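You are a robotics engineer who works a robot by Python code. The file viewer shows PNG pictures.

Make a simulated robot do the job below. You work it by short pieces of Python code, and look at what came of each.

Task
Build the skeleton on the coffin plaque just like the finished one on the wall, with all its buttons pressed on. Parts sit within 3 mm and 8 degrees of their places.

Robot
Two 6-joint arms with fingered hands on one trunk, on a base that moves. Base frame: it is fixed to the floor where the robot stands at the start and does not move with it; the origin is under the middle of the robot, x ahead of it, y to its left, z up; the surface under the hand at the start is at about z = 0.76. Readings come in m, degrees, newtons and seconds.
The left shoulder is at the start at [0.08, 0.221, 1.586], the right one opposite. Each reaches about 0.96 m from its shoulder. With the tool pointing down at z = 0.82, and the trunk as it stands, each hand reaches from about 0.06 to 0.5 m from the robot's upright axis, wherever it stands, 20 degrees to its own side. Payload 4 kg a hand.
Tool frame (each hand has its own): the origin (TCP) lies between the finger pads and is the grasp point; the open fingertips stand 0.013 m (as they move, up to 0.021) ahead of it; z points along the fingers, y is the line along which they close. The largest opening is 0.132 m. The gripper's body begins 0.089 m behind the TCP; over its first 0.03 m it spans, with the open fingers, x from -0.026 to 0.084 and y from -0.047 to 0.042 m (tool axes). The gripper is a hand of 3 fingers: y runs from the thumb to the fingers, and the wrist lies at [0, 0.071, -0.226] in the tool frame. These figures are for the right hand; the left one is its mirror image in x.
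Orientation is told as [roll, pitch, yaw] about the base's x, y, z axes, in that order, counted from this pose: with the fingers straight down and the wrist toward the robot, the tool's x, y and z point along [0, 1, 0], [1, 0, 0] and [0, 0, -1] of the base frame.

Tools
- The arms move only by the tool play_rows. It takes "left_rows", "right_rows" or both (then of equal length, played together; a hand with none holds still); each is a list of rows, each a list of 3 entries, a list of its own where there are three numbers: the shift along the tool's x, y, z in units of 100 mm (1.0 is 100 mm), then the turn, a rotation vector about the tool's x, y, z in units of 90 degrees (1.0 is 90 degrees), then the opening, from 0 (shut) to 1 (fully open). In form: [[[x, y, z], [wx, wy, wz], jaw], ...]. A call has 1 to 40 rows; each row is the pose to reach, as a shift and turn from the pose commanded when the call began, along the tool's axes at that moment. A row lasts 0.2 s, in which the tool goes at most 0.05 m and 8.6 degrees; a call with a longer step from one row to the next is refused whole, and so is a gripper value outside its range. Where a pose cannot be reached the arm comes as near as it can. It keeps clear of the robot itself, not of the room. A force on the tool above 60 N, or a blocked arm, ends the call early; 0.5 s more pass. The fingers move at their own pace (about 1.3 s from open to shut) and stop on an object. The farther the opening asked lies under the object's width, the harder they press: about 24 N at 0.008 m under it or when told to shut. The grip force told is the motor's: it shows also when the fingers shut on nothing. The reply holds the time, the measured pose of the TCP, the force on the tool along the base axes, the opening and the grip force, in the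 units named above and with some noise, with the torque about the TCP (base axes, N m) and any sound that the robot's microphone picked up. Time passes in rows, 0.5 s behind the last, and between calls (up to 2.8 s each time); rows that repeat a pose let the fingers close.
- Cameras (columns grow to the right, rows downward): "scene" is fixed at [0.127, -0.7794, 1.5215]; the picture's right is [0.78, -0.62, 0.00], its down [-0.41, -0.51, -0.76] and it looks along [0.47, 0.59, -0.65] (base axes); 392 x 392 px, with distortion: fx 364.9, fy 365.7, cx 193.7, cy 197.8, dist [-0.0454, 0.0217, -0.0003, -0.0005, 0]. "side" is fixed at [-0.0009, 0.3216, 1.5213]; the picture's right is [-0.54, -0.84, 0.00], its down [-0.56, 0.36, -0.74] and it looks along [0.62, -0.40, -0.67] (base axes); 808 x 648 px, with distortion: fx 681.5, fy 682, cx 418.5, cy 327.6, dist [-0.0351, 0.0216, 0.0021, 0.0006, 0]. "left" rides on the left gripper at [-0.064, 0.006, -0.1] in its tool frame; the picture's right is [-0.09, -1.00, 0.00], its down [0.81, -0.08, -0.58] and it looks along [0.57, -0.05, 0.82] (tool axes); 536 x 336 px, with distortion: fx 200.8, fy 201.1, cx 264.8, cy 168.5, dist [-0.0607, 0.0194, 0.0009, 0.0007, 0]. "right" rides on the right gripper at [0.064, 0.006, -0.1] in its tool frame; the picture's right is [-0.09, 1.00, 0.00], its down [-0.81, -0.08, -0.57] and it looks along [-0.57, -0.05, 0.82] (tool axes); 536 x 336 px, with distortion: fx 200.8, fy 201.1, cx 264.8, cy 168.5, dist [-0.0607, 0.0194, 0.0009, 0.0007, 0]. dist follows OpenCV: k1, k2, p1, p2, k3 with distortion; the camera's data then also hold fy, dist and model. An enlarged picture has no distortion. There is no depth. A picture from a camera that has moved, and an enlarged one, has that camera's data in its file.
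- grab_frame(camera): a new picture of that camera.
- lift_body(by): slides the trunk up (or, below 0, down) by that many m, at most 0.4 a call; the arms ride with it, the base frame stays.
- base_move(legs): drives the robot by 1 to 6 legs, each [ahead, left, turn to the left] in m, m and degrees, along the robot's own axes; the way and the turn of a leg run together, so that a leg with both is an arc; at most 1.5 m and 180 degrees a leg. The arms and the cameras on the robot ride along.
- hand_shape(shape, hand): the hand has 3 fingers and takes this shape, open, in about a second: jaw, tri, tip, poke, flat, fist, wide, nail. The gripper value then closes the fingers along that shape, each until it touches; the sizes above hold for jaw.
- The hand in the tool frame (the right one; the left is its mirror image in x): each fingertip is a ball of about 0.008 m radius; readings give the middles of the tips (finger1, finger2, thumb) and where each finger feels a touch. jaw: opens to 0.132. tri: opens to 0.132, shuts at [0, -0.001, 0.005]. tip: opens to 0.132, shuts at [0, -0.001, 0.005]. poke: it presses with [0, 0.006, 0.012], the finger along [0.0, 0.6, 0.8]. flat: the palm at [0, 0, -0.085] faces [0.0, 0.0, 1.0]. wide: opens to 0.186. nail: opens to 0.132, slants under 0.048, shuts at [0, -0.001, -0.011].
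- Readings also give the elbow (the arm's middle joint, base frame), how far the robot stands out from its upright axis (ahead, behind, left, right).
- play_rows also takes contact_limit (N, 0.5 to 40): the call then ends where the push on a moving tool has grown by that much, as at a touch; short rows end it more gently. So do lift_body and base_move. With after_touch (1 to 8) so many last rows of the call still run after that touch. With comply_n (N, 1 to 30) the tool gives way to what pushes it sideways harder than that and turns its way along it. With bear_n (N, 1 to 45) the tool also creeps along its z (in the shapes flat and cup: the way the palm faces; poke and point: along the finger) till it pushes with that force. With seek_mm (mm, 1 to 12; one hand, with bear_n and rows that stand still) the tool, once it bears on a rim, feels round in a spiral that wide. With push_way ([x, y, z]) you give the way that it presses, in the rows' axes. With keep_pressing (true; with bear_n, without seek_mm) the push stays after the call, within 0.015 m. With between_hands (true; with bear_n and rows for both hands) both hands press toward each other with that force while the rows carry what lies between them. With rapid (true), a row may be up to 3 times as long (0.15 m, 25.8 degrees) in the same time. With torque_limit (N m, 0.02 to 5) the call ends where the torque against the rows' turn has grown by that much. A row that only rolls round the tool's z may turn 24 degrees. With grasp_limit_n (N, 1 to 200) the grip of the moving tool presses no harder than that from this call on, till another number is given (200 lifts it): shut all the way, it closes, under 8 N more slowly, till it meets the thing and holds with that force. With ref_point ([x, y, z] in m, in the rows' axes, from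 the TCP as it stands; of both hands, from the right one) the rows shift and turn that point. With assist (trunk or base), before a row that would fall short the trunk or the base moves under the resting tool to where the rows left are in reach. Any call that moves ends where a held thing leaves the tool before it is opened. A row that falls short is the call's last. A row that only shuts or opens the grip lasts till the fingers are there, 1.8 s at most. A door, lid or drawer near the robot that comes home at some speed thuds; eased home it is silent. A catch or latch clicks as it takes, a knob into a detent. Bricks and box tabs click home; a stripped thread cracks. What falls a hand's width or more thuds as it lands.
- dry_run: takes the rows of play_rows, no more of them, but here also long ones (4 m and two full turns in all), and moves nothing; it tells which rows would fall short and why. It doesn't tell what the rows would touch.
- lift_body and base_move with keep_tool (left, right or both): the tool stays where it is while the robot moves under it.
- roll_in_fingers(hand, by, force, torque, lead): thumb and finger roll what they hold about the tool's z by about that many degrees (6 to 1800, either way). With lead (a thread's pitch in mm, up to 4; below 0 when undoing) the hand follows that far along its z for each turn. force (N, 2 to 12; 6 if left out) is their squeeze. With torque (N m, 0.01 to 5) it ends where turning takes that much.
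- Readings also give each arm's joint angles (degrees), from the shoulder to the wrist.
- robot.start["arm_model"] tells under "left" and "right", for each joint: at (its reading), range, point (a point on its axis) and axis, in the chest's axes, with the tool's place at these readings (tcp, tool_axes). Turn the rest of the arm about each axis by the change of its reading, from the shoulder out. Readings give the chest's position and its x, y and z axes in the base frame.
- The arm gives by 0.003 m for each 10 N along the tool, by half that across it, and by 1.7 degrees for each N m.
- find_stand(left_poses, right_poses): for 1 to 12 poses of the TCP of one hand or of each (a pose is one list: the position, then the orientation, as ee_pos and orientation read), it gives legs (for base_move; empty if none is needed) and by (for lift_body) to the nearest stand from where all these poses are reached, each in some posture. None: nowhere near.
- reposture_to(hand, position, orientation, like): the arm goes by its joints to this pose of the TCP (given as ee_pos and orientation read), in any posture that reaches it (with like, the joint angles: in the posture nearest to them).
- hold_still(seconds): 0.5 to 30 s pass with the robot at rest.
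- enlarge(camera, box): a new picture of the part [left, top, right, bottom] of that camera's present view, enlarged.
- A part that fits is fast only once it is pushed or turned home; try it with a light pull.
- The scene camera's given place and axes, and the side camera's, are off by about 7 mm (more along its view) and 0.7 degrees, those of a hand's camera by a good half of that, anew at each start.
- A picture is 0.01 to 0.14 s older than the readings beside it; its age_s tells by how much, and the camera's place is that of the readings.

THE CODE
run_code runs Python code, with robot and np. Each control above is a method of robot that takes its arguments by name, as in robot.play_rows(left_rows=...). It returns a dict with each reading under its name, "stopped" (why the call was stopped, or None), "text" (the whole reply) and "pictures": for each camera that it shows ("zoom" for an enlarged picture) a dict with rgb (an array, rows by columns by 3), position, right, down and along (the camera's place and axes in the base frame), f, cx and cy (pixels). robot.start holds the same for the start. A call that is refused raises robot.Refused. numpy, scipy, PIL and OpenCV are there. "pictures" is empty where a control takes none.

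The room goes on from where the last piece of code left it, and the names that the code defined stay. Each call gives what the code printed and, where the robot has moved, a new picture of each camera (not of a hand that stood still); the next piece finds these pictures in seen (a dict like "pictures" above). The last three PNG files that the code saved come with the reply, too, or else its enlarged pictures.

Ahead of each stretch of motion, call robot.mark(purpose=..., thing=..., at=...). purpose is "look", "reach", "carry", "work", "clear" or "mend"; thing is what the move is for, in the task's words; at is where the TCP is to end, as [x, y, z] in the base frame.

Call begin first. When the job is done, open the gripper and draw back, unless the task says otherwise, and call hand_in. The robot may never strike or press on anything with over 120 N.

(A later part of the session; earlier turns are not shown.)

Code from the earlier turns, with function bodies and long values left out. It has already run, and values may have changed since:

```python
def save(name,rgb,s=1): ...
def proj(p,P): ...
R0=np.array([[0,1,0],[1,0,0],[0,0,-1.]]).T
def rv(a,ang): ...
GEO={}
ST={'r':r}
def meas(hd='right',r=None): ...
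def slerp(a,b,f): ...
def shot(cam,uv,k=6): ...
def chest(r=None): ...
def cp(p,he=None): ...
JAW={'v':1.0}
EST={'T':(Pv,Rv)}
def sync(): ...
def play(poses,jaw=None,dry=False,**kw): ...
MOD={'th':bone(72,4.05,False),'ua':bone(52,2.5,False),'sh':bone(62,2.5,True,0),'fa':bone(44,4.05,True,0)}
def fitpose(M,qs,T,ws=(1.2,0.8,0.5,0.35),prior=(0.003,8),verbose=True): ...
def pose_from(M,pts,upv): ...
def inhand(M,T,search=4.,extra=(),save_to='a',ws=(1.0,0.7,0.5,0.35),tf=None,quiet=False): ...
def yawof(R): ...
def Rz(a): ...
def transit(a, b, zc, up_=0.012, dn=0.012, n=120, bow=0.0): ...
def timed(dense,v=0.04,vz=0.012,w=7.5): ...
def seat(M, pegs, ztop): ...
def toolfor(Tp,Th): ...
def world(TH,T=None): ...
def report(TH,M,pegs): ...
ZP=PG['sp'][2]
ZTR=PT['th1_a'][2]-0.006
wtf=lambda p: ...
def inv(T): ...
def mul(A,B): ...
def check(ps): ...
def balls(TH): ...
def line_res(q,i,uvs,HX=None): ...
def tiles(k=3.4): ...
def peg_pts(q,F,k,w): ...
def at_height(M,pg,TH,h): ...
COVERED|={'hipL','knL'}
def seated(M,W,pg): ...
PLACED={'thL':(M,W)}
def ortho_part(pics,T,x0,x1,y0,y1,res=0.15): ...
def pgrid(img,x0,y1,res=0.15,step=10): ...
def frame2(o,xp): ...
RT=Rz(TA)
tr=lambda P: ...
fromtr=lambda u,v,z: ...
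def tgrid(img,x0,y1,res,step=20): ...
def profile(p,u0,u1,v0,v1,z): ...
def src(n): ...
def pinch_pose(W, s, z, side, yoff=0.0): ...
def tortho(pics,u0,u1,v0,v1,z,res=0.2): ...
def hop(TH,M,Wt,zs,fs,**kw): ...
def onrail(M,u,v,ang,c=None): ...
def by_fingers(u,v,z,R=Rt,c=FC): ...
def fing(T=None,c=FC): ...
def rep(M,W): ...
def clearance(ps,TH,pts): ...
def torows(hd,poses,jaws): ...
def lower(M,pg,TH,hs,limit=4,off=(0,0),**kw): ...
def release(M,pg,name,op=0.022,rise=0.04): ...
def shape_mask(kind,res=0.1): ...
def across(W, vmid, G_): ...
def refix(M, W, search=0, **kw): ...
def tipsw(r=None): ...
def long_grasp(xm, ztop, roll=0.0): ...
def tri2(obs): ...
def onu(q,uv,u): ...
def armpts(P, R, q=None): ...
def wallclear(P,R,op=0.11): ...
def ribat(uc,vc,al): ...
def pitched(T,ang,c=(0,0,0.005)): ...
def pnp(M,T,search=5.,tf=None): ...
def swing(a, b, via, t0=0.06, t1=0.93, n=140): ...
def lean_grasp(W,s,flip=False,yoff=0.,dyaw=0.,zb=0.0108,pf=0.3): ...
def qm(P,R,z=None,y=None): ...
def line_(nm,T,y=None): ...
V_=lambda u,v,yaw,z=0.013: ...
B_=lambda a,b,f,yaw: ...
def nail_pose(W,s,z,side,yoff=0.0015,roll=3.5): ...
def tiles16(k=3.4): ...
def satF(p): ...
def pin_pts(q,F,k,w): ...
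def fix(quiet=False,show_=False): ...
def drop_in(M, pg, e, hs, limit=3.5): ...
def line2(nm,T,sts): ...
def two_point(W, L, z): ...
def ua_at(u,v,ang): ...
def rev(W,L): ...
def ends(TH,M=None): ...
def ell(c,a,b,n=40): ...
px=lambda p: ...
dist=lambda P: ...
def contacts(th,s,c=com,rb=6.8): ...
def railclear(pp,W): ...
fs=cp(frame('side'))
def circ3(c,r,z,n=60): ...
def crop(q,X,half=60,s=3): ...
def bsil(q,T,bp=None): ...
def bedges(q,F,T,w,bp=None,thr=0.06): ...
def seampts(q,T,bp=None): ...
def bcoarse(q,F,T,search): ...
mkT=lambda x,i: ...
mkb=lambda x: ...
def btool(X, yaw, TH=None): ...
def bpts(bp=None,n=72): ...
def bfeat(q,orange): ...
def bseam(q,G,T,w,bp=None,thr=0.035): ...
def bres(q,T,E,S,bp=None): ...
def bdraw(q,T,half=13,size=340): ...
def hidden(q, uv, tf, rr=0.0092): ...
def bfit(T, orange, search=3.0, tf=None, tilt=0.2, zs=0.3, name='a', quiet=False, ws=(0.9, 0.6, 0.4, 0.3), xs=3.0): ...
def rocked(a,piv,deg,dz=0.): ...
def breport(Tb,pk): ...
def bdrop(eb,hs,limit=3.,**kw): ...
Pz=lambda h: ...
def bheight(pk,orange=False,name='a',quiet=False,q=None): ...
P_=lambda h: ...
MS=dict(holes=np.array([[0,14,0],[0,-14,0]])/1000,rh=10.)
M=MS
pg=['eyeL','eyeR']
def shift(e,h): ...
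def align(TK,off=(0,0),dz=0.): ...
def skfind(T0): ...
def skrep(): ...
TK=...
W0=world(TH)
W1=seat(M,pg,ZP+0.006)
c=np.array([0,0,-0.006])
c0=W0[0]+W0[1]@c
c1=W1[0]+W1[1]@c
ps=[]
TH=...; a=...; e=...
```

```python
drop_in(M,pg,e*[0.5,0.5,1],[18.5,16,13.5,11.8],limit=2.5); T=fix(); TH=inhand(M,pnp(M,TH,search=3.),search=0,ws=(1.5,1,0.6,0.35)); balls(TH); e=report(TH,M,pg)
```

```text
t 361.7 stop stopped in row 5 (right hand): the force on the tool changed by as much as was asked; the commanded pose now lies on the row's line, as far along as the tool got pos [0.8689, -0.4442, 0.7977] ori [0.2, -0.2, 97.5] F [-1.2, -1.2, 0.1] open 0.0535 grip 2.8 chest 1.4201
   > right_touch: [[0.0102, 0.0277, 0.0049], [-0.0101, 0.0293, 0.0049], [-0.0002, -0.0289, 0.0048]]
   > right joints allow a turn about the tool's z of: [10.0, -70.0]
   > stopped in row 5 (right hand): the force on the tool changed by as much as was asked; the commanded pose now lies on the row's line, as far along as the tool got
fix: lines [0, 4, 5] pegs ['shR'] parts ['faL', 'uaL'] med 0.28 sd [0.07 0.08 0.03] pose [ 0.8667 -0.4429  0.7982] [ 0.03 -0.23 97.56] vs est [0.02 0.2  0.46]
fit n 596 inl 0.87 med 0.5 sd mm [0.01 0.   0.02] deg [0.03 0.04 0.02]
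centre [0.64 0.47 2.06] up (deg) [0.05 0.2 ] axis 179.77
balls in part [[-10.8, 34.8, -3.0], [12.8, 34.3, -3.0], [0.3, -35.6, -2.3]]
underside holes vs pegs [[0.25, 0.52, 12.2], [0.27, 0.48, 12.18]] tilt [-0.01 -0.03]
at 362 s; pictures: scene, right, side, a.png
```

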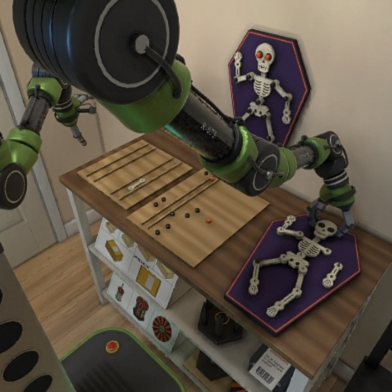

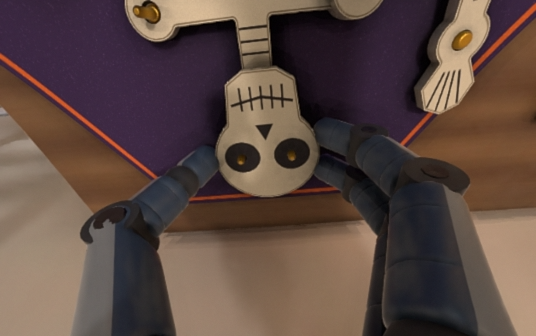

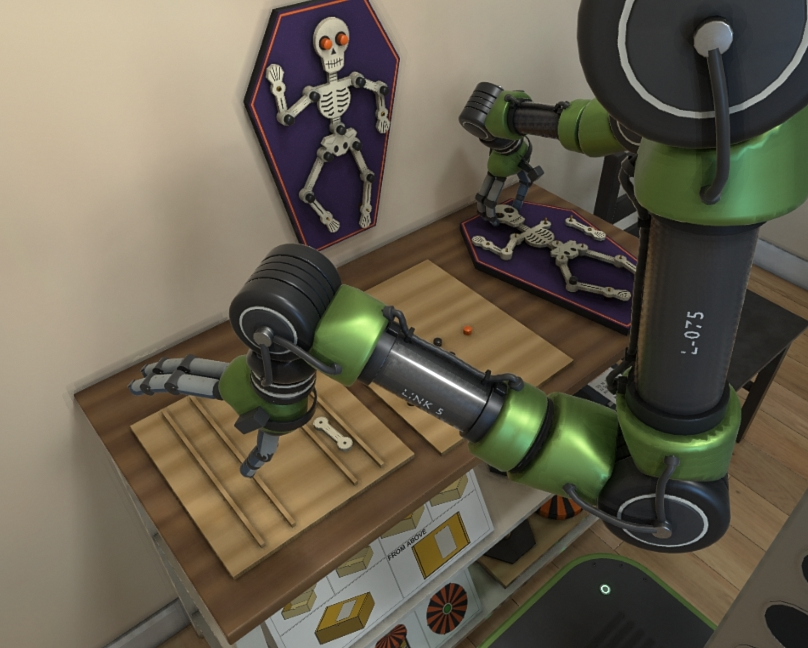

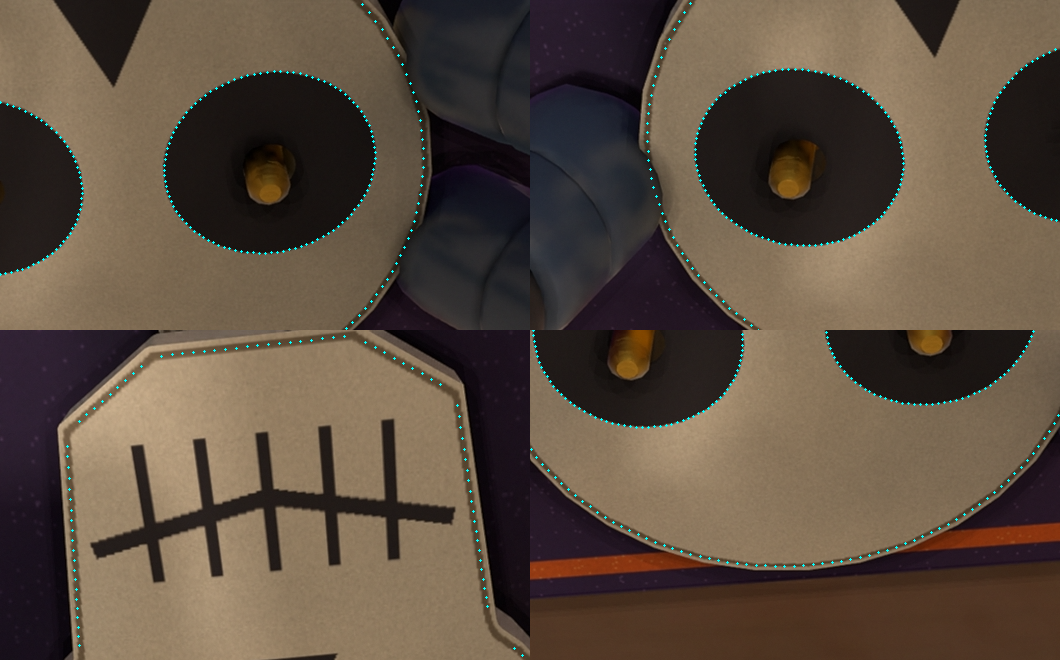

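```python
a=EST['T']; robot.mark(purpose='clear',thing='skull',at=(a[0]+[0,0,0.035]).tolist())
play([(a[0]+[0,0,z*0.035],a[1]) for z in (0,0.05,0.3,0.65,0.92,1.0)],jaw=[0.068,0.072,0.078,0.084,0.09,0.09],grasp_limit_n=200)
COVERED.update(pg); T=fix()
Wn=inhand(M,seat(M,pg,ZP+0.01715),search=0,tf=wtf,ws=(1.5,1.0,0.7,0.5,0.35)); seated(M,Wn,pg); PLACED['sk']=(MS,Wn)
print(meas('left'), ST['r']['left_elbow'], ST['r']['chest position']); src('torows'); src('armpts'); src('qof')
```

```text
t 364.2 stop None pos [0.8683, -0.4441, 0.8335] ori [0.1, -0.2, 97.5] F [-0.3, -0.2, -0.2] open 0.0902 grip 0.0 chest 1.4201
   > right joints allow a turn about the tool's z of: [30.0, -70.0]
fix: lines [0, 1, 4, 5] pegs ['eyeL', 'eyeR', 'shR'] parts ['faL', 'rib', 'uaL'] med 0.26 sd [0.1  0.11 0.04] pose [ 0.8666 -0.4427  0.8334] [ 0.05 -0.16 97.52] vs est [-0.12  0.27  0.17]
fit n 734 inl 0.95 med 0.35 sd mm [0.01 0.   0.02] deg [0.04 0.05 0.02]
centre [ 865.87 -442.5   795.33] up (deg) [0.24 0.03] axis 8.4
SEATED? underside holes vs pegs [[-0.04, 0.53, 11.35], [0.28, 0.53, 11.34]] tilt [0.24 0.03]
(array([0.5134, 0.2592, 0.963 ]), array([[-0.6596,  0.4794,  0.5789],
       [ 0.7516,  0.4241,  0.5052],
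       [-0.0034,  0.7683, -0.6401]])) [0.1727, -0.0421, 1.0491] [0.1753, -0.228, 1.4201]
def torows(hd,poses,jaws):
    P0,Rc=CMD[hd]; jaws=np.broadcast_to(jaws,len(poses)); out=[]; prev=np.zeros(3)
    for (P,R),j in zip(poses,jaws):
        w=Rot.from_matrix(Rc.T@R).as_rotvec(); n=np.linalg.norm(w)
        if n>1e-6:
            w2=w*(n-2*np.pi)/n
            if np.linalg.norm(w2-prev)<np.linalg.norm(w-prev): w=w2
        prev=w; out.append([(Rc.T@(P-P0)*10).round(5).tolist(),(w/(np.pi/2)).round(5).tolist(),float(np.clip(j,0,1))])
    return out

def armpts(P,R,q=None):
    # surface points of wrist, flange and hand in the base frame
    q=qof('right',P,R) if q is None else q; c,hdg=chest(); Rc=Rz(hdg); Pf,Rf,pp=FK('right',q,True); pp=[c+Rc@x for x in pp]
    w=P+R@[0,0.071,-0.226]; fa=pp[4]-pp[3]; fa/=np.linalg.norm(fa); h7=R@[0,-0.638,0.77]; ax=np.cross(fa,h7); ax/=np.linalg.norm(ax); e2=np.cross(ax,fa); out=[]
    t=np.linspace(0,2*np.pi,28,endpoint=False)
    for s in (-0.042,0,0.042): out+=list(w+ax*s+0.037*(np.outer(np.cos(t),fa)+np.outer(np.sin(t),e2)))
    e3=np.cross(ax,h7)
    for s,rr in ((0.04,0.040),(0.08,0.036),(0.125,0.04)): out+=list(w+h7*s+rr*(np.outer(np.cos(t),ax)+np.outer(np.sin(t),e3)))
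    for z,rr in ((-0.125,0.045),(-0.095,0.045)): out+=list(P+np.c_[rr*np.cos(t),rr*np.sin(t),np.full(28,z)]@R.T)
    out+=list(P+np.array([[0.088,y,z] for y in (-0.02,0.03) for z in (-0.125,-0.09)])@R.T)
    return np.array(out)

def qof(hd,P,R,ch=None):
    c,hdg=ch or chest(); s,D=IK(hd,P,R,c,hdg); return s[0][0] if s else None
at 364 s; pictures: scene, right, side, a.png
```

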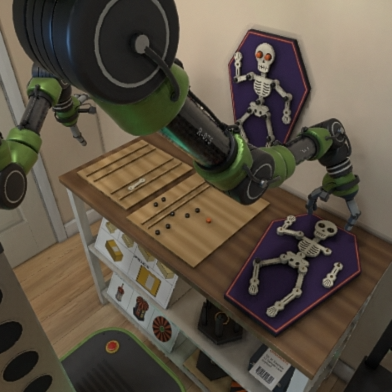

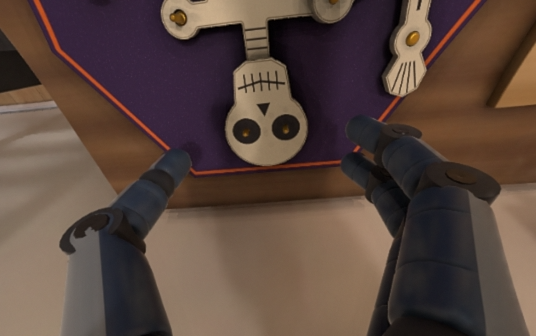

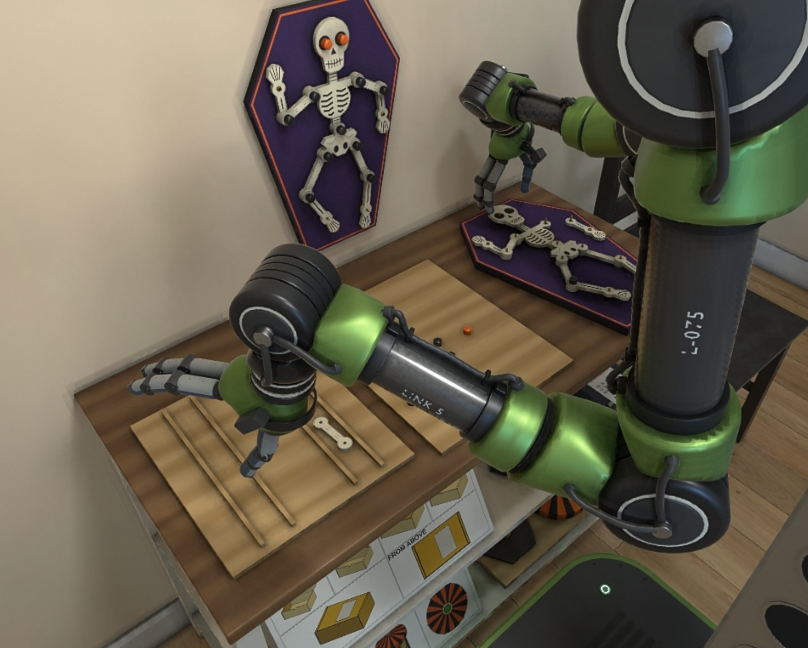

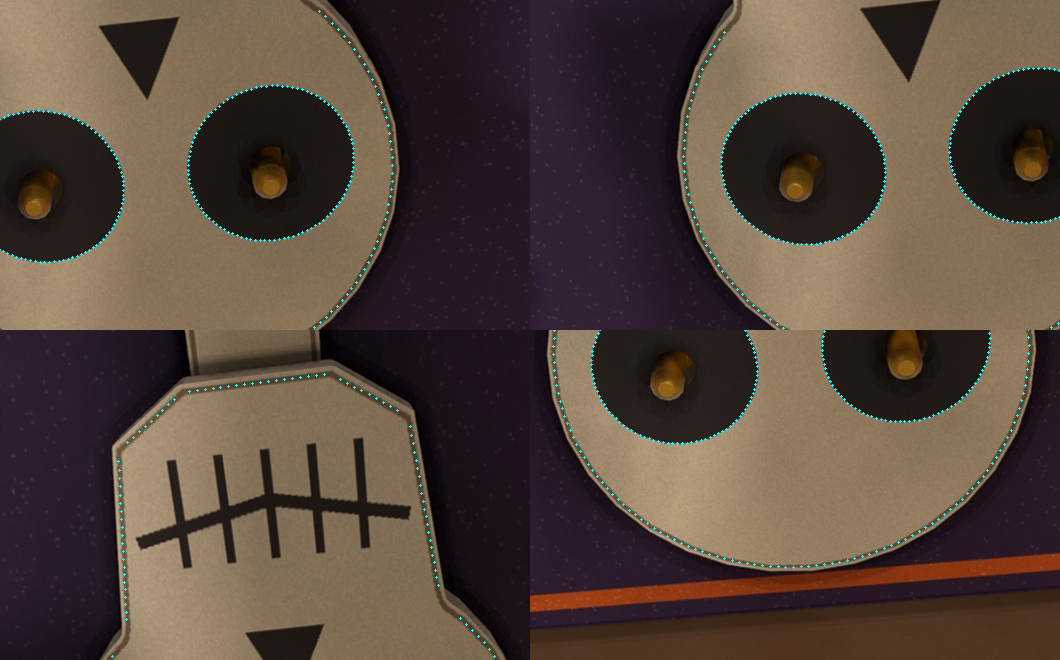

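```python
M=MOD['ua']; pg=['shR','elR']; print(M['holes'],M['rh'])
pts=[fromtr(553.4,9.2,ZTR+0.006),fromtr(605.2,13.8,ZTR+0.006)]; Wu=pose_from(M,pts,np.array([0,0,1.]))
qs_=[cp(shot('side',proj(fs,Wu[0]+Wu[1]@[0.026,0,0])[0],k=8))]; Wu2=fitpose(M,qs_,Wu,ws=(2,1.2,0.7,0.4),prior=(0.002,0.5)); rep(M,Wu2)
def thumb_pose(X,yaw,roll,op):
    # thumb ball's middle at X; roll>0 sinks the fingers
    R=Rz(yaw)@R0@rv([1,0,0],np.radians(roll)); return X-R@[0,-(op/2+0.0088),0.0038],R
ax=Wu[1][:,0]; ya=np.degrees(np.arctan2(-ax[1],-ax[0]))%360; print(ya)
Xt=Wu[0]+ax*(0.052+0.0105+0.008+0.004); Xt[2]=ZTR+0.009
G=thumb_pose(Xt,ya,-3.5,0.13); hov=(G[0]+[0,0,0.02],G[1]); ps=timed(transit(EST['T'],hov,0.84),v=0.046); check(ps); print([float(wallclear(*p_,0.13)) for p_ in ps])
En=thumb_pose(Xt-ax*0.074,ya,4,0.08); print(play([En],dry=True))
PL,RL=meas('left'); wl=PL+RL@[0,0.071,-0.226]; el=np.array(ST['r']['left_elbow'])
LP=[(el+(wl-el)*f,0.055) for f in np.linspace(0,1,12)]+[(wl+(PL+RL@[0,0,-0.1]-wl)*f,0.055) for f in np.linspace(0,1,5)]+[(PL+RL@np.array(t_),0.02) for t_ in ([0,-0.075,0],[0,0.075,0],[0,-0.06,-0.06],[-0.064,0.006,-0.1])]
for nm,p_ in (('hov',hov),('end',En),('lift',(En[0]+[0,0,0.05],Rz(150)@R0))): print(nm,round(min(np.linalg.norm(armpts(*p_)-c_,axis=1).min()-r_ for c_,r_ in LP)*1000))
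```

```text
[[0.    0.    0.   ]
 [0.052 0.    0.   ]] 2.5
fit n 280 inl 1.0 med 0.11 sd mm [0.65 0.26 0.84] deg [0.13 0.12 0.05]
[([553.68, 8.92], 5.43), ([605.47, 13.56], 5.62)] lean [-0.2 -0.2]
192.75554996701183
rows 18 margin 27.5 end 48.0 max tilt 3.5 | every row is in reach
[70.7, 64.7, 83.0, 88.0, 93.5, 95.0, 99.8, 111.4, 124.4, 139.1, 155.4, 173.1, 196.1, 218.5, 236.6, 236.6, 236.6, 236.6]
every row is in reach
hov 34
end 63
lift 1
at 364 s; pictures: scene, side, 2693_zoom.png
```

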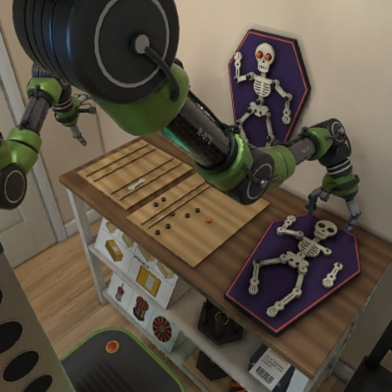

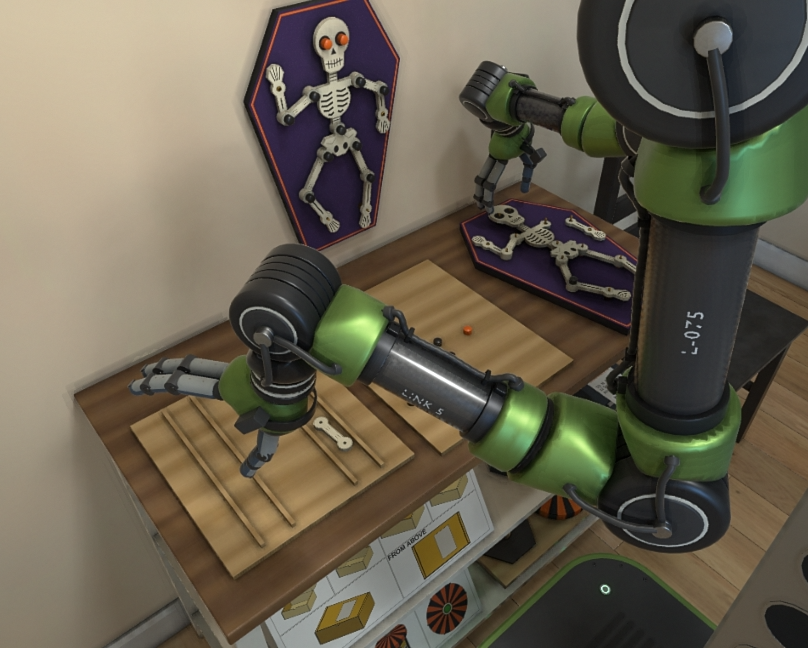

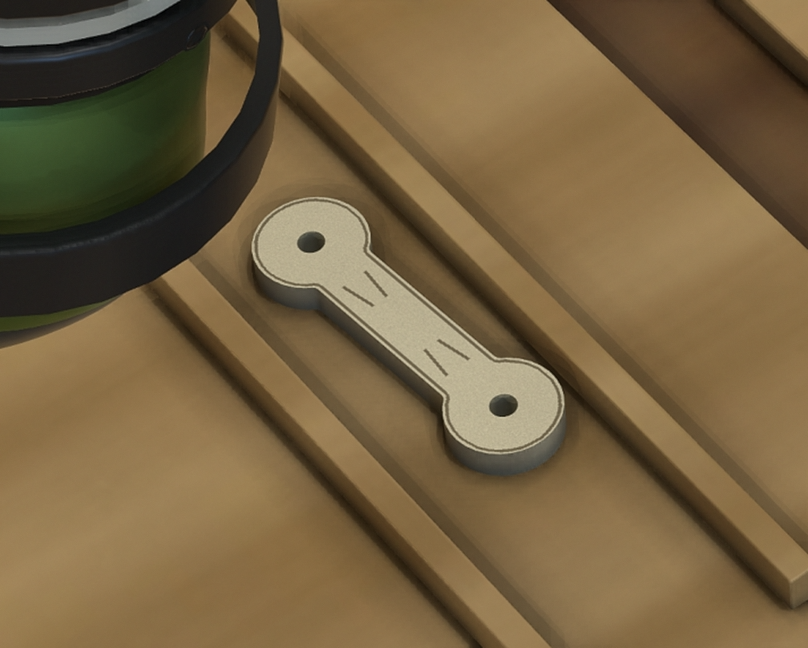

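```python
c_,hd_=chest(); shl=c_+Rz(hd_)@GEO['left']['sh']; sync()
fr=np.clip(np.linspace(0,1.5,len(ps)+1)[1:],0,1); fr=fr*fr*(3-2*fr)
pl=[(shl+Rz(32*f)@(PL-shl),Rz(32*f)@RL) for f in fr]; lrows=torows('left',pl,1.0); print(pl[-1][0])
js=np.linspace(JAW['v'],0.13/0.132,len(ps)); rrows=torows('right',ps,js)
t_=robot.dry_run(left_rows=lrows,right_rows=rrows)['text'].split('\n')[:2]; print(t_)
if 'every row' in t_[0]:
    robot.mark(purpose='reach',thing='upper arm bone',at=G[0].tolist())
    play(ps,jaw=js*0.132,left_rows=lrows); print(meas('left')[0])
    W=Wu; THm=inhand(M,pnp(M,mul(inv(EST['T']),W),search=7.),search=0); rep(M,world(THm))
```

```text
[0.332  0.3769 0.963 ]
['every row is in reach', 'left fingertips at the last pose, as now bent (base frame): [[0.358, 0.423, 1.016], [0.335, 0.43, 1.016], [0.32, 0.335, 0.902]]']
t 368.9 stop None pos [0.5517, 0.0817, 0.8091] ori [0.1, -3.9, -167.5] F [0.8, -0.1, -0.6] open 0.1301 grip 0.1 chest 1.4199
   > left joints allow a turn about the tool's z of: [80.0, -170.0]
   > right joints allow a turn about the tool's z of: [50.0, -40.0]
[0.3328 0.3762 0.9632]
fit n 309 inl 0.98 med 0.14 sd mm [0.03 0.01 0.06] deg [0.12 0.11 0.06]
centre [ -1.28 -25.64  32.53] up (deg) [-0.24  3.76] axis -90.24
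[([551.98, 10.25], 3.14), ([603.76, 15.06], 3.38)] lean [-0.3  0.2]
at 369 s; pictures: scene, right, left, side, a.png
```

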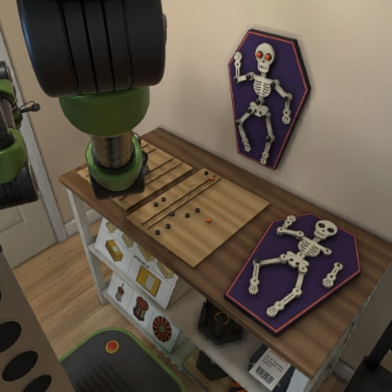

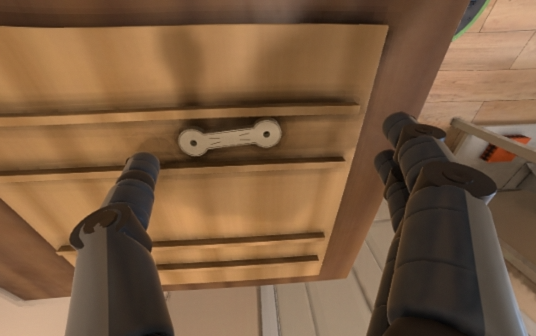

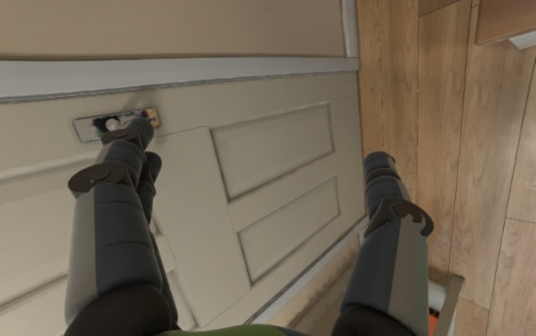

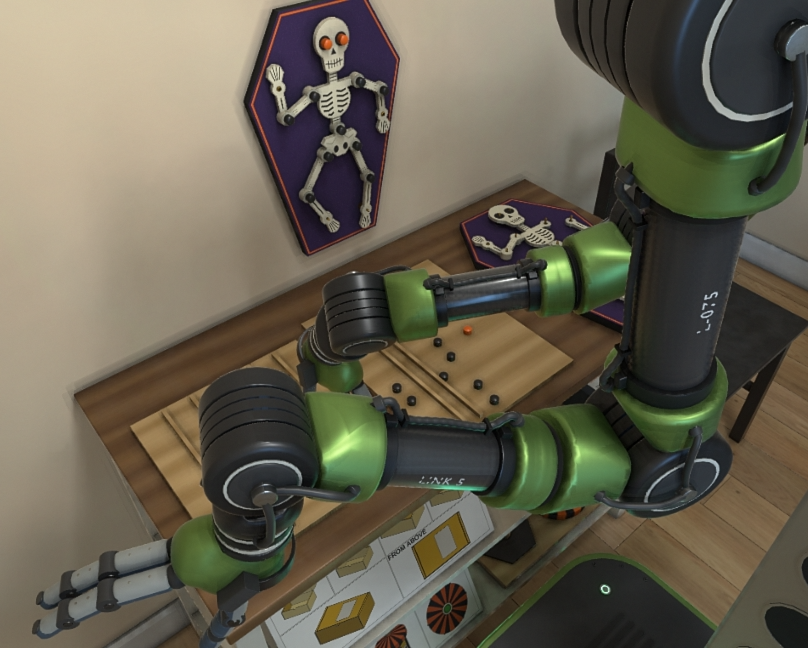

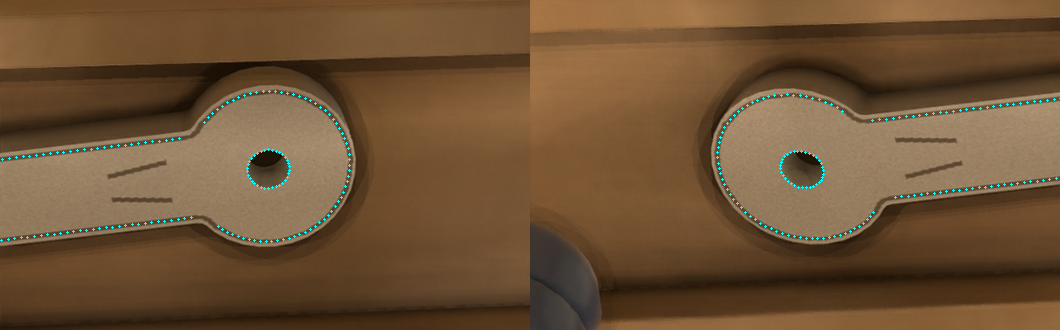

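```python
THm=refix(M,W,save_to=None); TU=[wtf(p_) for p_ in tiles16()]; save('b',tortho(TU,460,640,-30,50,ZTR+0.008,0.18))
Xa=Xt.copy(); Xa[2]=ZTR+0.0085; Xb=fromtr(534.5+17.2,11.2,ZTR+0.0095)
G=thumb_pose(Xa,ya,-3.5,0.13)
play([(G[0]+[0,0,z],G[1]) for z in (0.018,0.011,0.005,0.002)],contact_limit=3)
fs_=np.cumsum([0.15,0.5,0.9,1,1,1,1,1,0.8,0.4]); fs_/=fs_[-1]; ops=0.13+(0.082-0.13)*fs_
ps=[thumb_pose(Xa+(Xb-Xa)*f+[0,0,0.002],ya+1.5*f,-3.5+4.5*np.clip((f-0.35)/0.65,0,1),o_) for f,o_ in zip(fs_,ops)]
print([np.round(np.r_[tr(p_[0]+p_[1]@[0.012,o_/2+0.008,0.005]),((p_[0]+p_[1]@[0.012,o_/2+0.008,0.005])[2]-ZTR)*1000]).tolist() for p_,o_ in zip(ps,ops)])
robot.mark(purpose='work',thing='upper arm bone',at=ps[-1][0].tolist())
play(ps,jaw=ops,bear_n=2)
W0=pose_from(M,[fromtr(483,4,ZTR+0.006),fromtr(534.5,10,ZTR+0.006)],np.array([0,0,1.]))
THm=inhand(M,pnp(M,mul(inv(EST['T']),W0),search=9.),search=0,ws=(1.5,1,0.6,0.35)); rep(M,world(THm)); balls(THm)
```

```text
fit n 259 inl 0.9 med 0.17 sd mm [0.04 0.01 0.08] deg [0.16 0.14 0.07]
centre [ -0.41 -25.62  30.74] up (deg) [-1.95  4.31] axis -89.89
refix [ 1.29 -0.13  0.95] tcp [555.73   8.99] 38.24
t 370.5 stop None pos [0.549, 0.0817, 0.7895] ori [0.1, -3.9, -167.5] F [0.2, 0.1, 0.4] open 0.1301 grip 0.1 chest 1.4199
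   > right joints allow a turn about the tool's z of: [40.0, -40.0]
[[482.0, -9.0, 18.0], [480.0, -9.0, 18.0], [477.0, -10.0, 18.0], [474.0, -10.0, 18.0], [470.0, -11.0, 16.0], [466.0, -11.0, 14.0], [463.0, -11.0, 12.0], [459.0, -12.0, 10.0], [456.0, -12.0, 9.0], [455.0, -12.0, 9.0]]
t 373.2 stop None pos [0.4964, 0.0696, 0.784] ori [0.2, 0.7, -165.9] F [0.5, 0.2, -0.7] open 0.0807 grip 0.1 chest 1.4199
   > right joints allow a turn about the tool's z of: [70.0, -40.0]
fit n 287 inl 0.97 med 0.15 sd mm [0.04 0.01 0.06] deg [0.08 0.09 0.06]
centre [ -9.56 -13.     8.72] up (deg) [-0.2  -0.75] axis -101.7
[([488.49, 5.48], 6.51), ([537.92, 21.65], 6.39)] lean [0.  0.4]
balls in part [[-39.1, -9.0, 2.7], [-32.0, 14.4, 2.5], [60.3, -17.9, 5.6]]
at 373 s; pictures: scene, right, side, b.png, a.png
```

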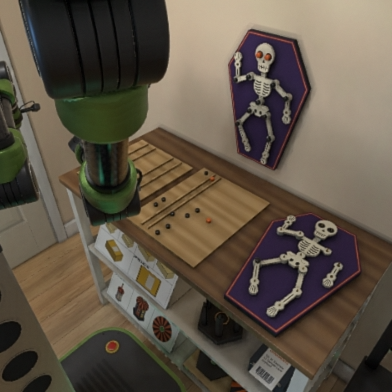

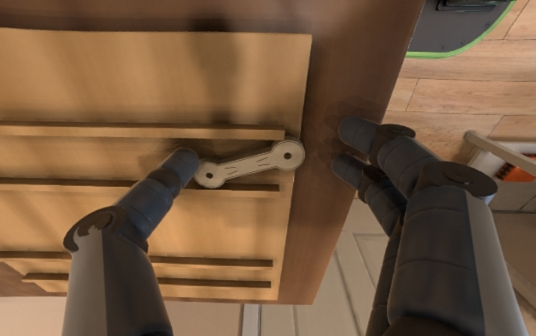

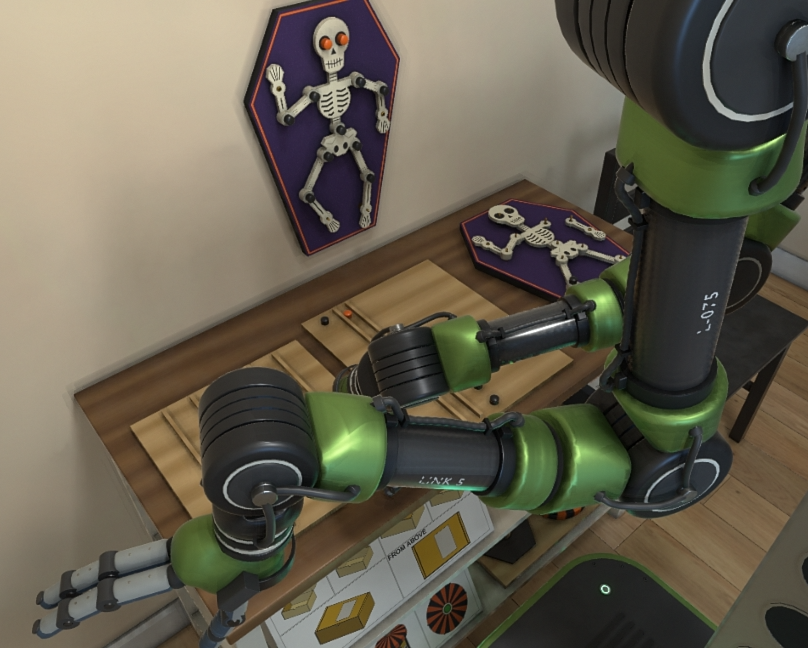

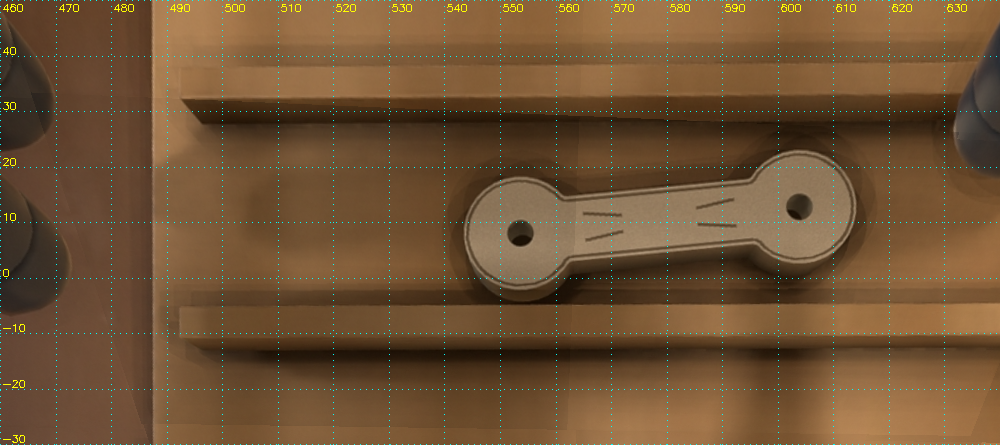

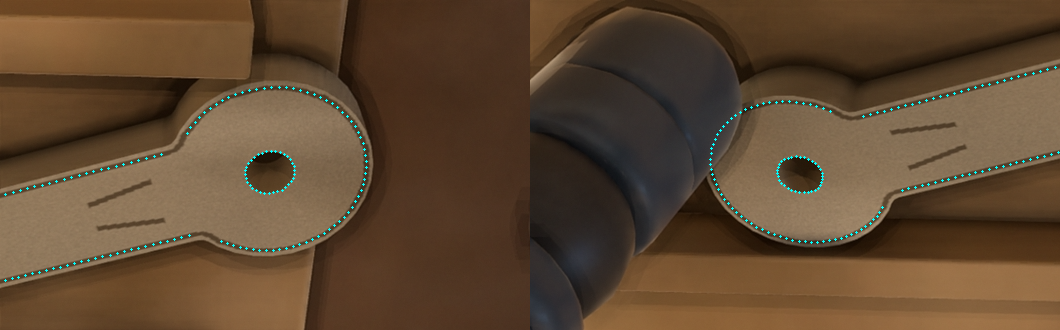

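```python
a=EST['T']; tp=a[0]+a[1]@np.array(ST['r']['right_fingertips'][2]); print(tr(tp),(tp[2]-ZTR)*1000)
Wn=world(THm); dz=Wn[0][2]-ZTR-0.006; y0=yawof(a[1])%360
way=[((555.5,9.5),11.2,0.15),((558.5,16),10.6,0.45),((558,22.3),10.0,0.8),((555,22.3),9.5,1),((550.5,20.4),9.3,1),((546.8,18.7),9.3,1)]
ps=[thumb_pose(fromtr(u,v,ZTR+dz+z/1000),y0+(203.5-y0)*f,1+2.5*f,0.0807) for (u,v),z,f in way]
play(ps,contact_limit=4)
W0=pose_from(M,[fromtr(480,2,ZTR+0.006),fromtr(530,18,ZTR+0.006)],np.array([0,0,1.]))
THm=inhand(M,pnp(M,mul(inv(EST['T']),W0),search=9.),search=0,ws=(1.5,1,0.6,0.35)); rep(M,world(THm)); balls(THm)
```

```text
[551.3864   7.2514] 12.067064426366292
t 375.1 stop None pos [0.496, 0.0729, 0.7791] ori [-0.2, 3.4, -156.5] F [0.1, 1.0, -0.1] open 0.0817 grip 0.0 chest 1.4199
   > right joints allow a turn about the tool's z of: [90.0, -40.0]
fit n 286 inl 0.97 med 0.17 sd mm [0.02 0.01 0.04] deg [0.08 0.08 0.06]
centre [-4.23 -6.37  5.15] up (deg) [-0.58 -3.56] axis -93.27
[([480.07, 2.65], 5.89), ([529.22, 19.65], 5.81)] lean [-0.1  0.6]
balls in part [[-30.0, -13.5, -3.5], [-28.3, 11.4, -2.7], [69.4, -7.7, 4.2]]
at 375 s; pictures: scene, right, side, a.png
```

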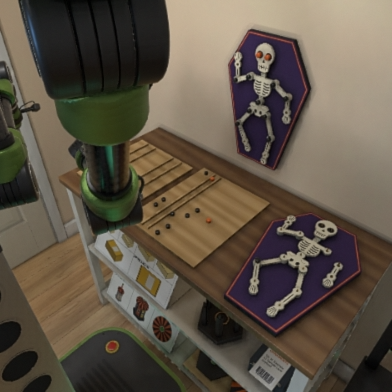

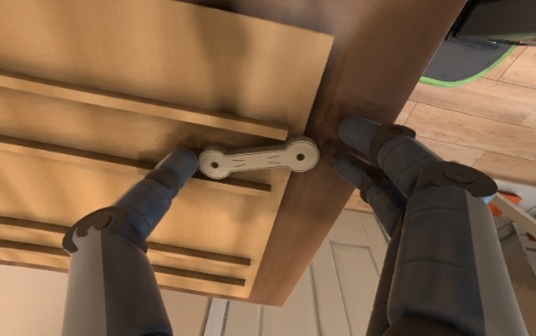

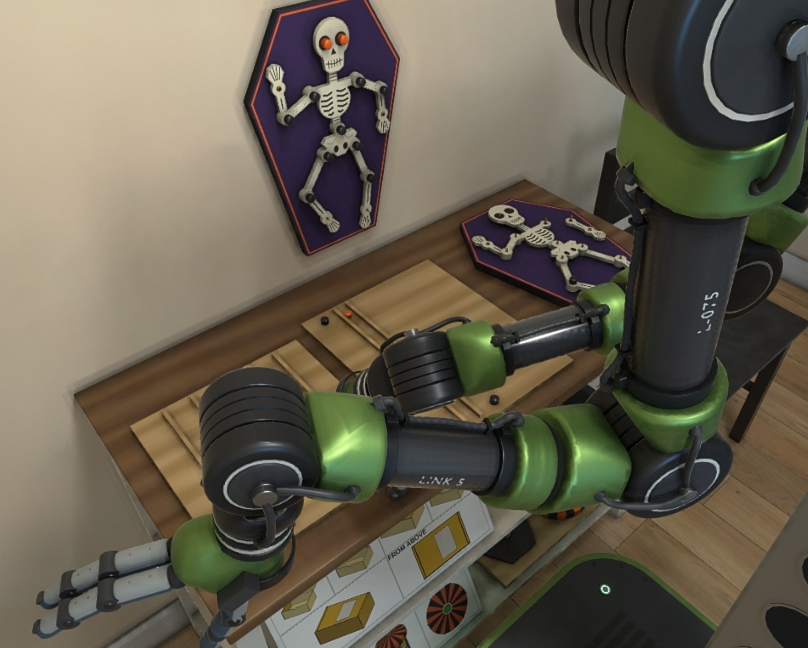

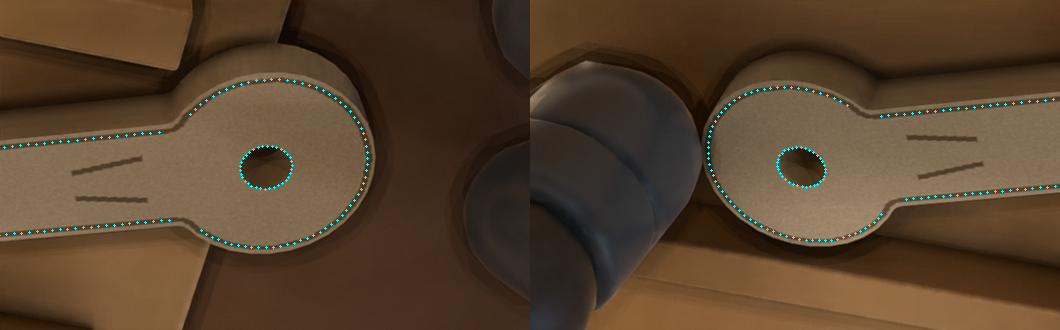

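```python
W=world(THm); ya=np.degrees(np.arctan2(-W[1][1,0],-W[1][0,0]))%360-1.9
X=W[0]+W[1]@[0.0712,-0.0024,0]; X[2]=W[0][2]+0.0038; G=thumb_pose(X,ya,4.0,0.0705); a=EST['T']; print(tr(X),(G[0]-a[0])*1000)
robot.mark(purpose='reach',thing='upper arm bone',at=G[0].tolist())
play([slerp(a,G,0.5),G],jaw=[0.076,0.0705],contact_limit=4)
a=EST['T']; play([a]*3,jaw=[0.0705,0,0],bear_n=2,grasp_limit_n=1.5)
TH=inhand(M,pnp(M,mul(inv(EST['T']),W),search=5.),search=0,ws=(1.5,1,0.6,0.35)); rep(M,world(TH)); balls(TH)
```

```text
[548.1449  23.6559] [ 5.7614  6.1603 -0.1961]
t 376.2 stop None pos [0.5015, 0.0789, 0.7781] ori [0.0, 4.2, -155.1] F [-1.2, -0.5, 0.5] open 0.0688 grip 0.0 chest 1.4199
   > right_touch: [-, -, [-0.0078, -0.0455, 0.0059]]
   > right joints allow a turn about the tool's z of: [80.0, -30.0]
t 377.8 stop None pos [0.5024, 0.0776, 0.779] ori [0.0, 4.5, -155.0] F [0.7, -0.6, 2.3] open 0.065 grip 1.3 chest 1.4199
   > left_mean force: [0.11, -0.04, -0.2]
   > right_mean force: [0.1, -1.11, 1.18]
   > right_touch: [[0.0069, 0.0352, 0.0062], [-0.0059, 0.0351, 0.006], [-0.0018, -0.0409, 0.0094]]
   > right joints allow a turn about the tool's z of: [80.0, -30.0]
fit n 274 inl 0.95 med 0.23 sd mm [0.02 0.01 0.03] deg [0.08 0.08 0.06]
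centre [-1.97  0.52  4.1 ] up (deg) [-0.32 -4.65] axis -94.03
[([481.63, 1.55], 7.26), ([530.07, 20.47], 7.1)] lean [0.1 0.4]
balls in part [[-14.8, -11.9, -5.2], [-12.5, 12.5, -3.5], [67.8, -4.5, 3.6]]
at 378 s; pictures: scene, right, side, a.png
```

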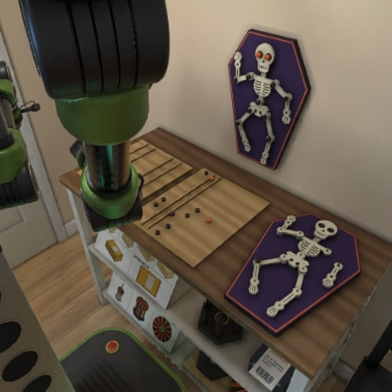

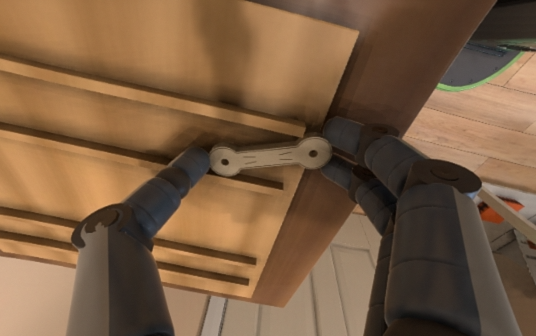

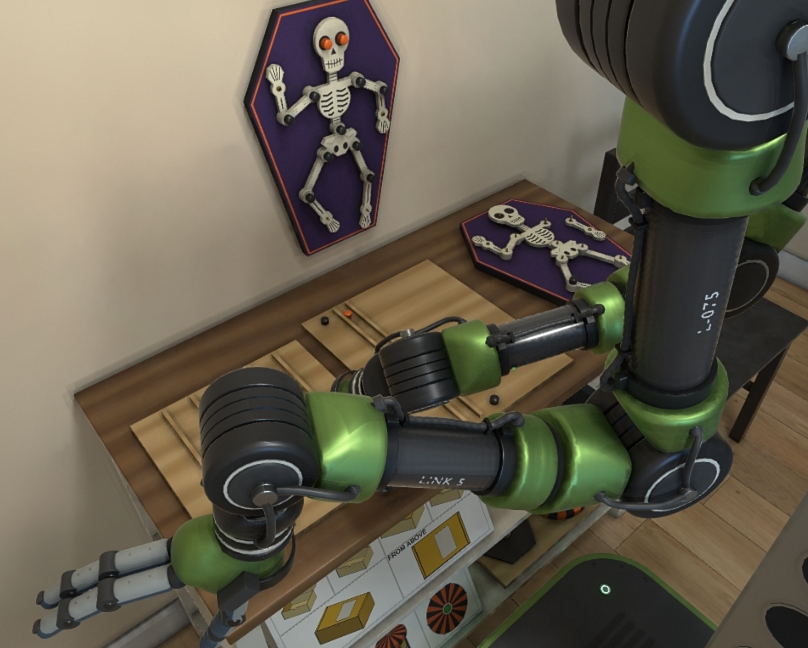

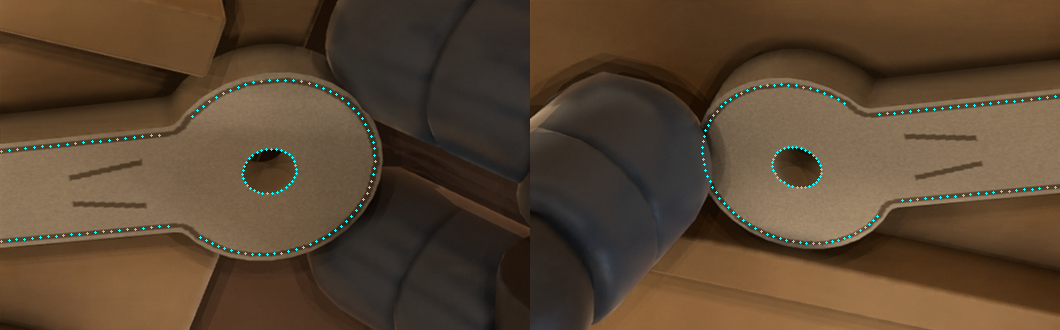

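```python
W=world(TH); EST['T']=(EST['T'][0]+[0,0,ZTR+0.006-(W[0]+W[1]@[0.026,0,0])[2]],EST['T'][1]); W=world(TH)
Rt=RT@Rz(-45); Wt=(fromtr(506,-7.6,ZTR+0.014)-Rt@[0.043,0,0],Rt)
ps=hop(TH,M,Wt,[5,11,12.5,12.5,12.5,12.5,12.5,12.5,12,11,10],[0,0.02,0.14,0.265,0.39,0.515,0.64,0.765,0.88,0.96,1]); check(ps)
print([np.round(np.r_[tr(p_[0]+p_[1]@[-0.012,0.04,0.014]),((p_[0]+p_[1]@[-0.012,0.04,0.014])[2]-ZTR)*1000]).tolist() for p_ in ps])
robot.mark(purpose='carry',thing='upper arm bone',at=ps[-1][0].tolist())
play(ps,grasp_limit_n=1.2)
TH=inhand(M,pnp(M,TH,search=4.),search=0,ws=(1.5,1,0.6,0.35)); rep(M,world(TH)); balls(TH)
save('b',tortho([wtf(p_) for p_ in tiles16()],450,560,-45,50,ZTR+0.008,0.14))
```

```text
rows 11 margin 12.9 end 12.9 max tilt 4.7 | every row is in reach
[[466.0, 9.0, -2.0], [466.0, 10.0, 4.0], [465.0, 15.0, 6.0], [464.0, 19.0, 5.0], [465.0, 24.0, 5.0], [466.0, 28.0, 5.0], [468.0, 32.0, 5.0], [470.0, 36.0, 5.0], [473.0, 38.0, 5.0], [475.0, 40.0, 4.0], [476.0, 40.0, 3.0]]
t 379.0 stop stopped in row 4 (right hand): the held thing left the tool; the commanded pose is now the measured one pos [0.4997, 0.0784, 0.7901] ori [-0.2, 4.0, -158.4] F [0.0, 0.3, 0.7] open 0.0516 grip 0.1 chest 1.4199
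   > right joints allow a turn about the tool's z of: [90.0, -40.0]
   > stopped in row 4 (right hand): the held thing left the tool; the commanded pose is now the measured one
fit n 27 inl 0.81 med 0.5 sd mm [0.17 0.07 0.3 ] deg [0.72 0.51 0.48]
centre [-5.51 -1.74 10.31] up (deg) [-4.62 -4.52] axis -90.5
[([479.93, 9.83], 11.34), ([530.29, 22.8], 10.81)] lean [-0.5  4.4]
balls in part [[-10.4, -16.8, 0.8], [-9.5, 6.3, 2.7], [58.0, -6.2, 7.4]]
at 381 s; pictures: scene, right, side, a.png, b.png
```

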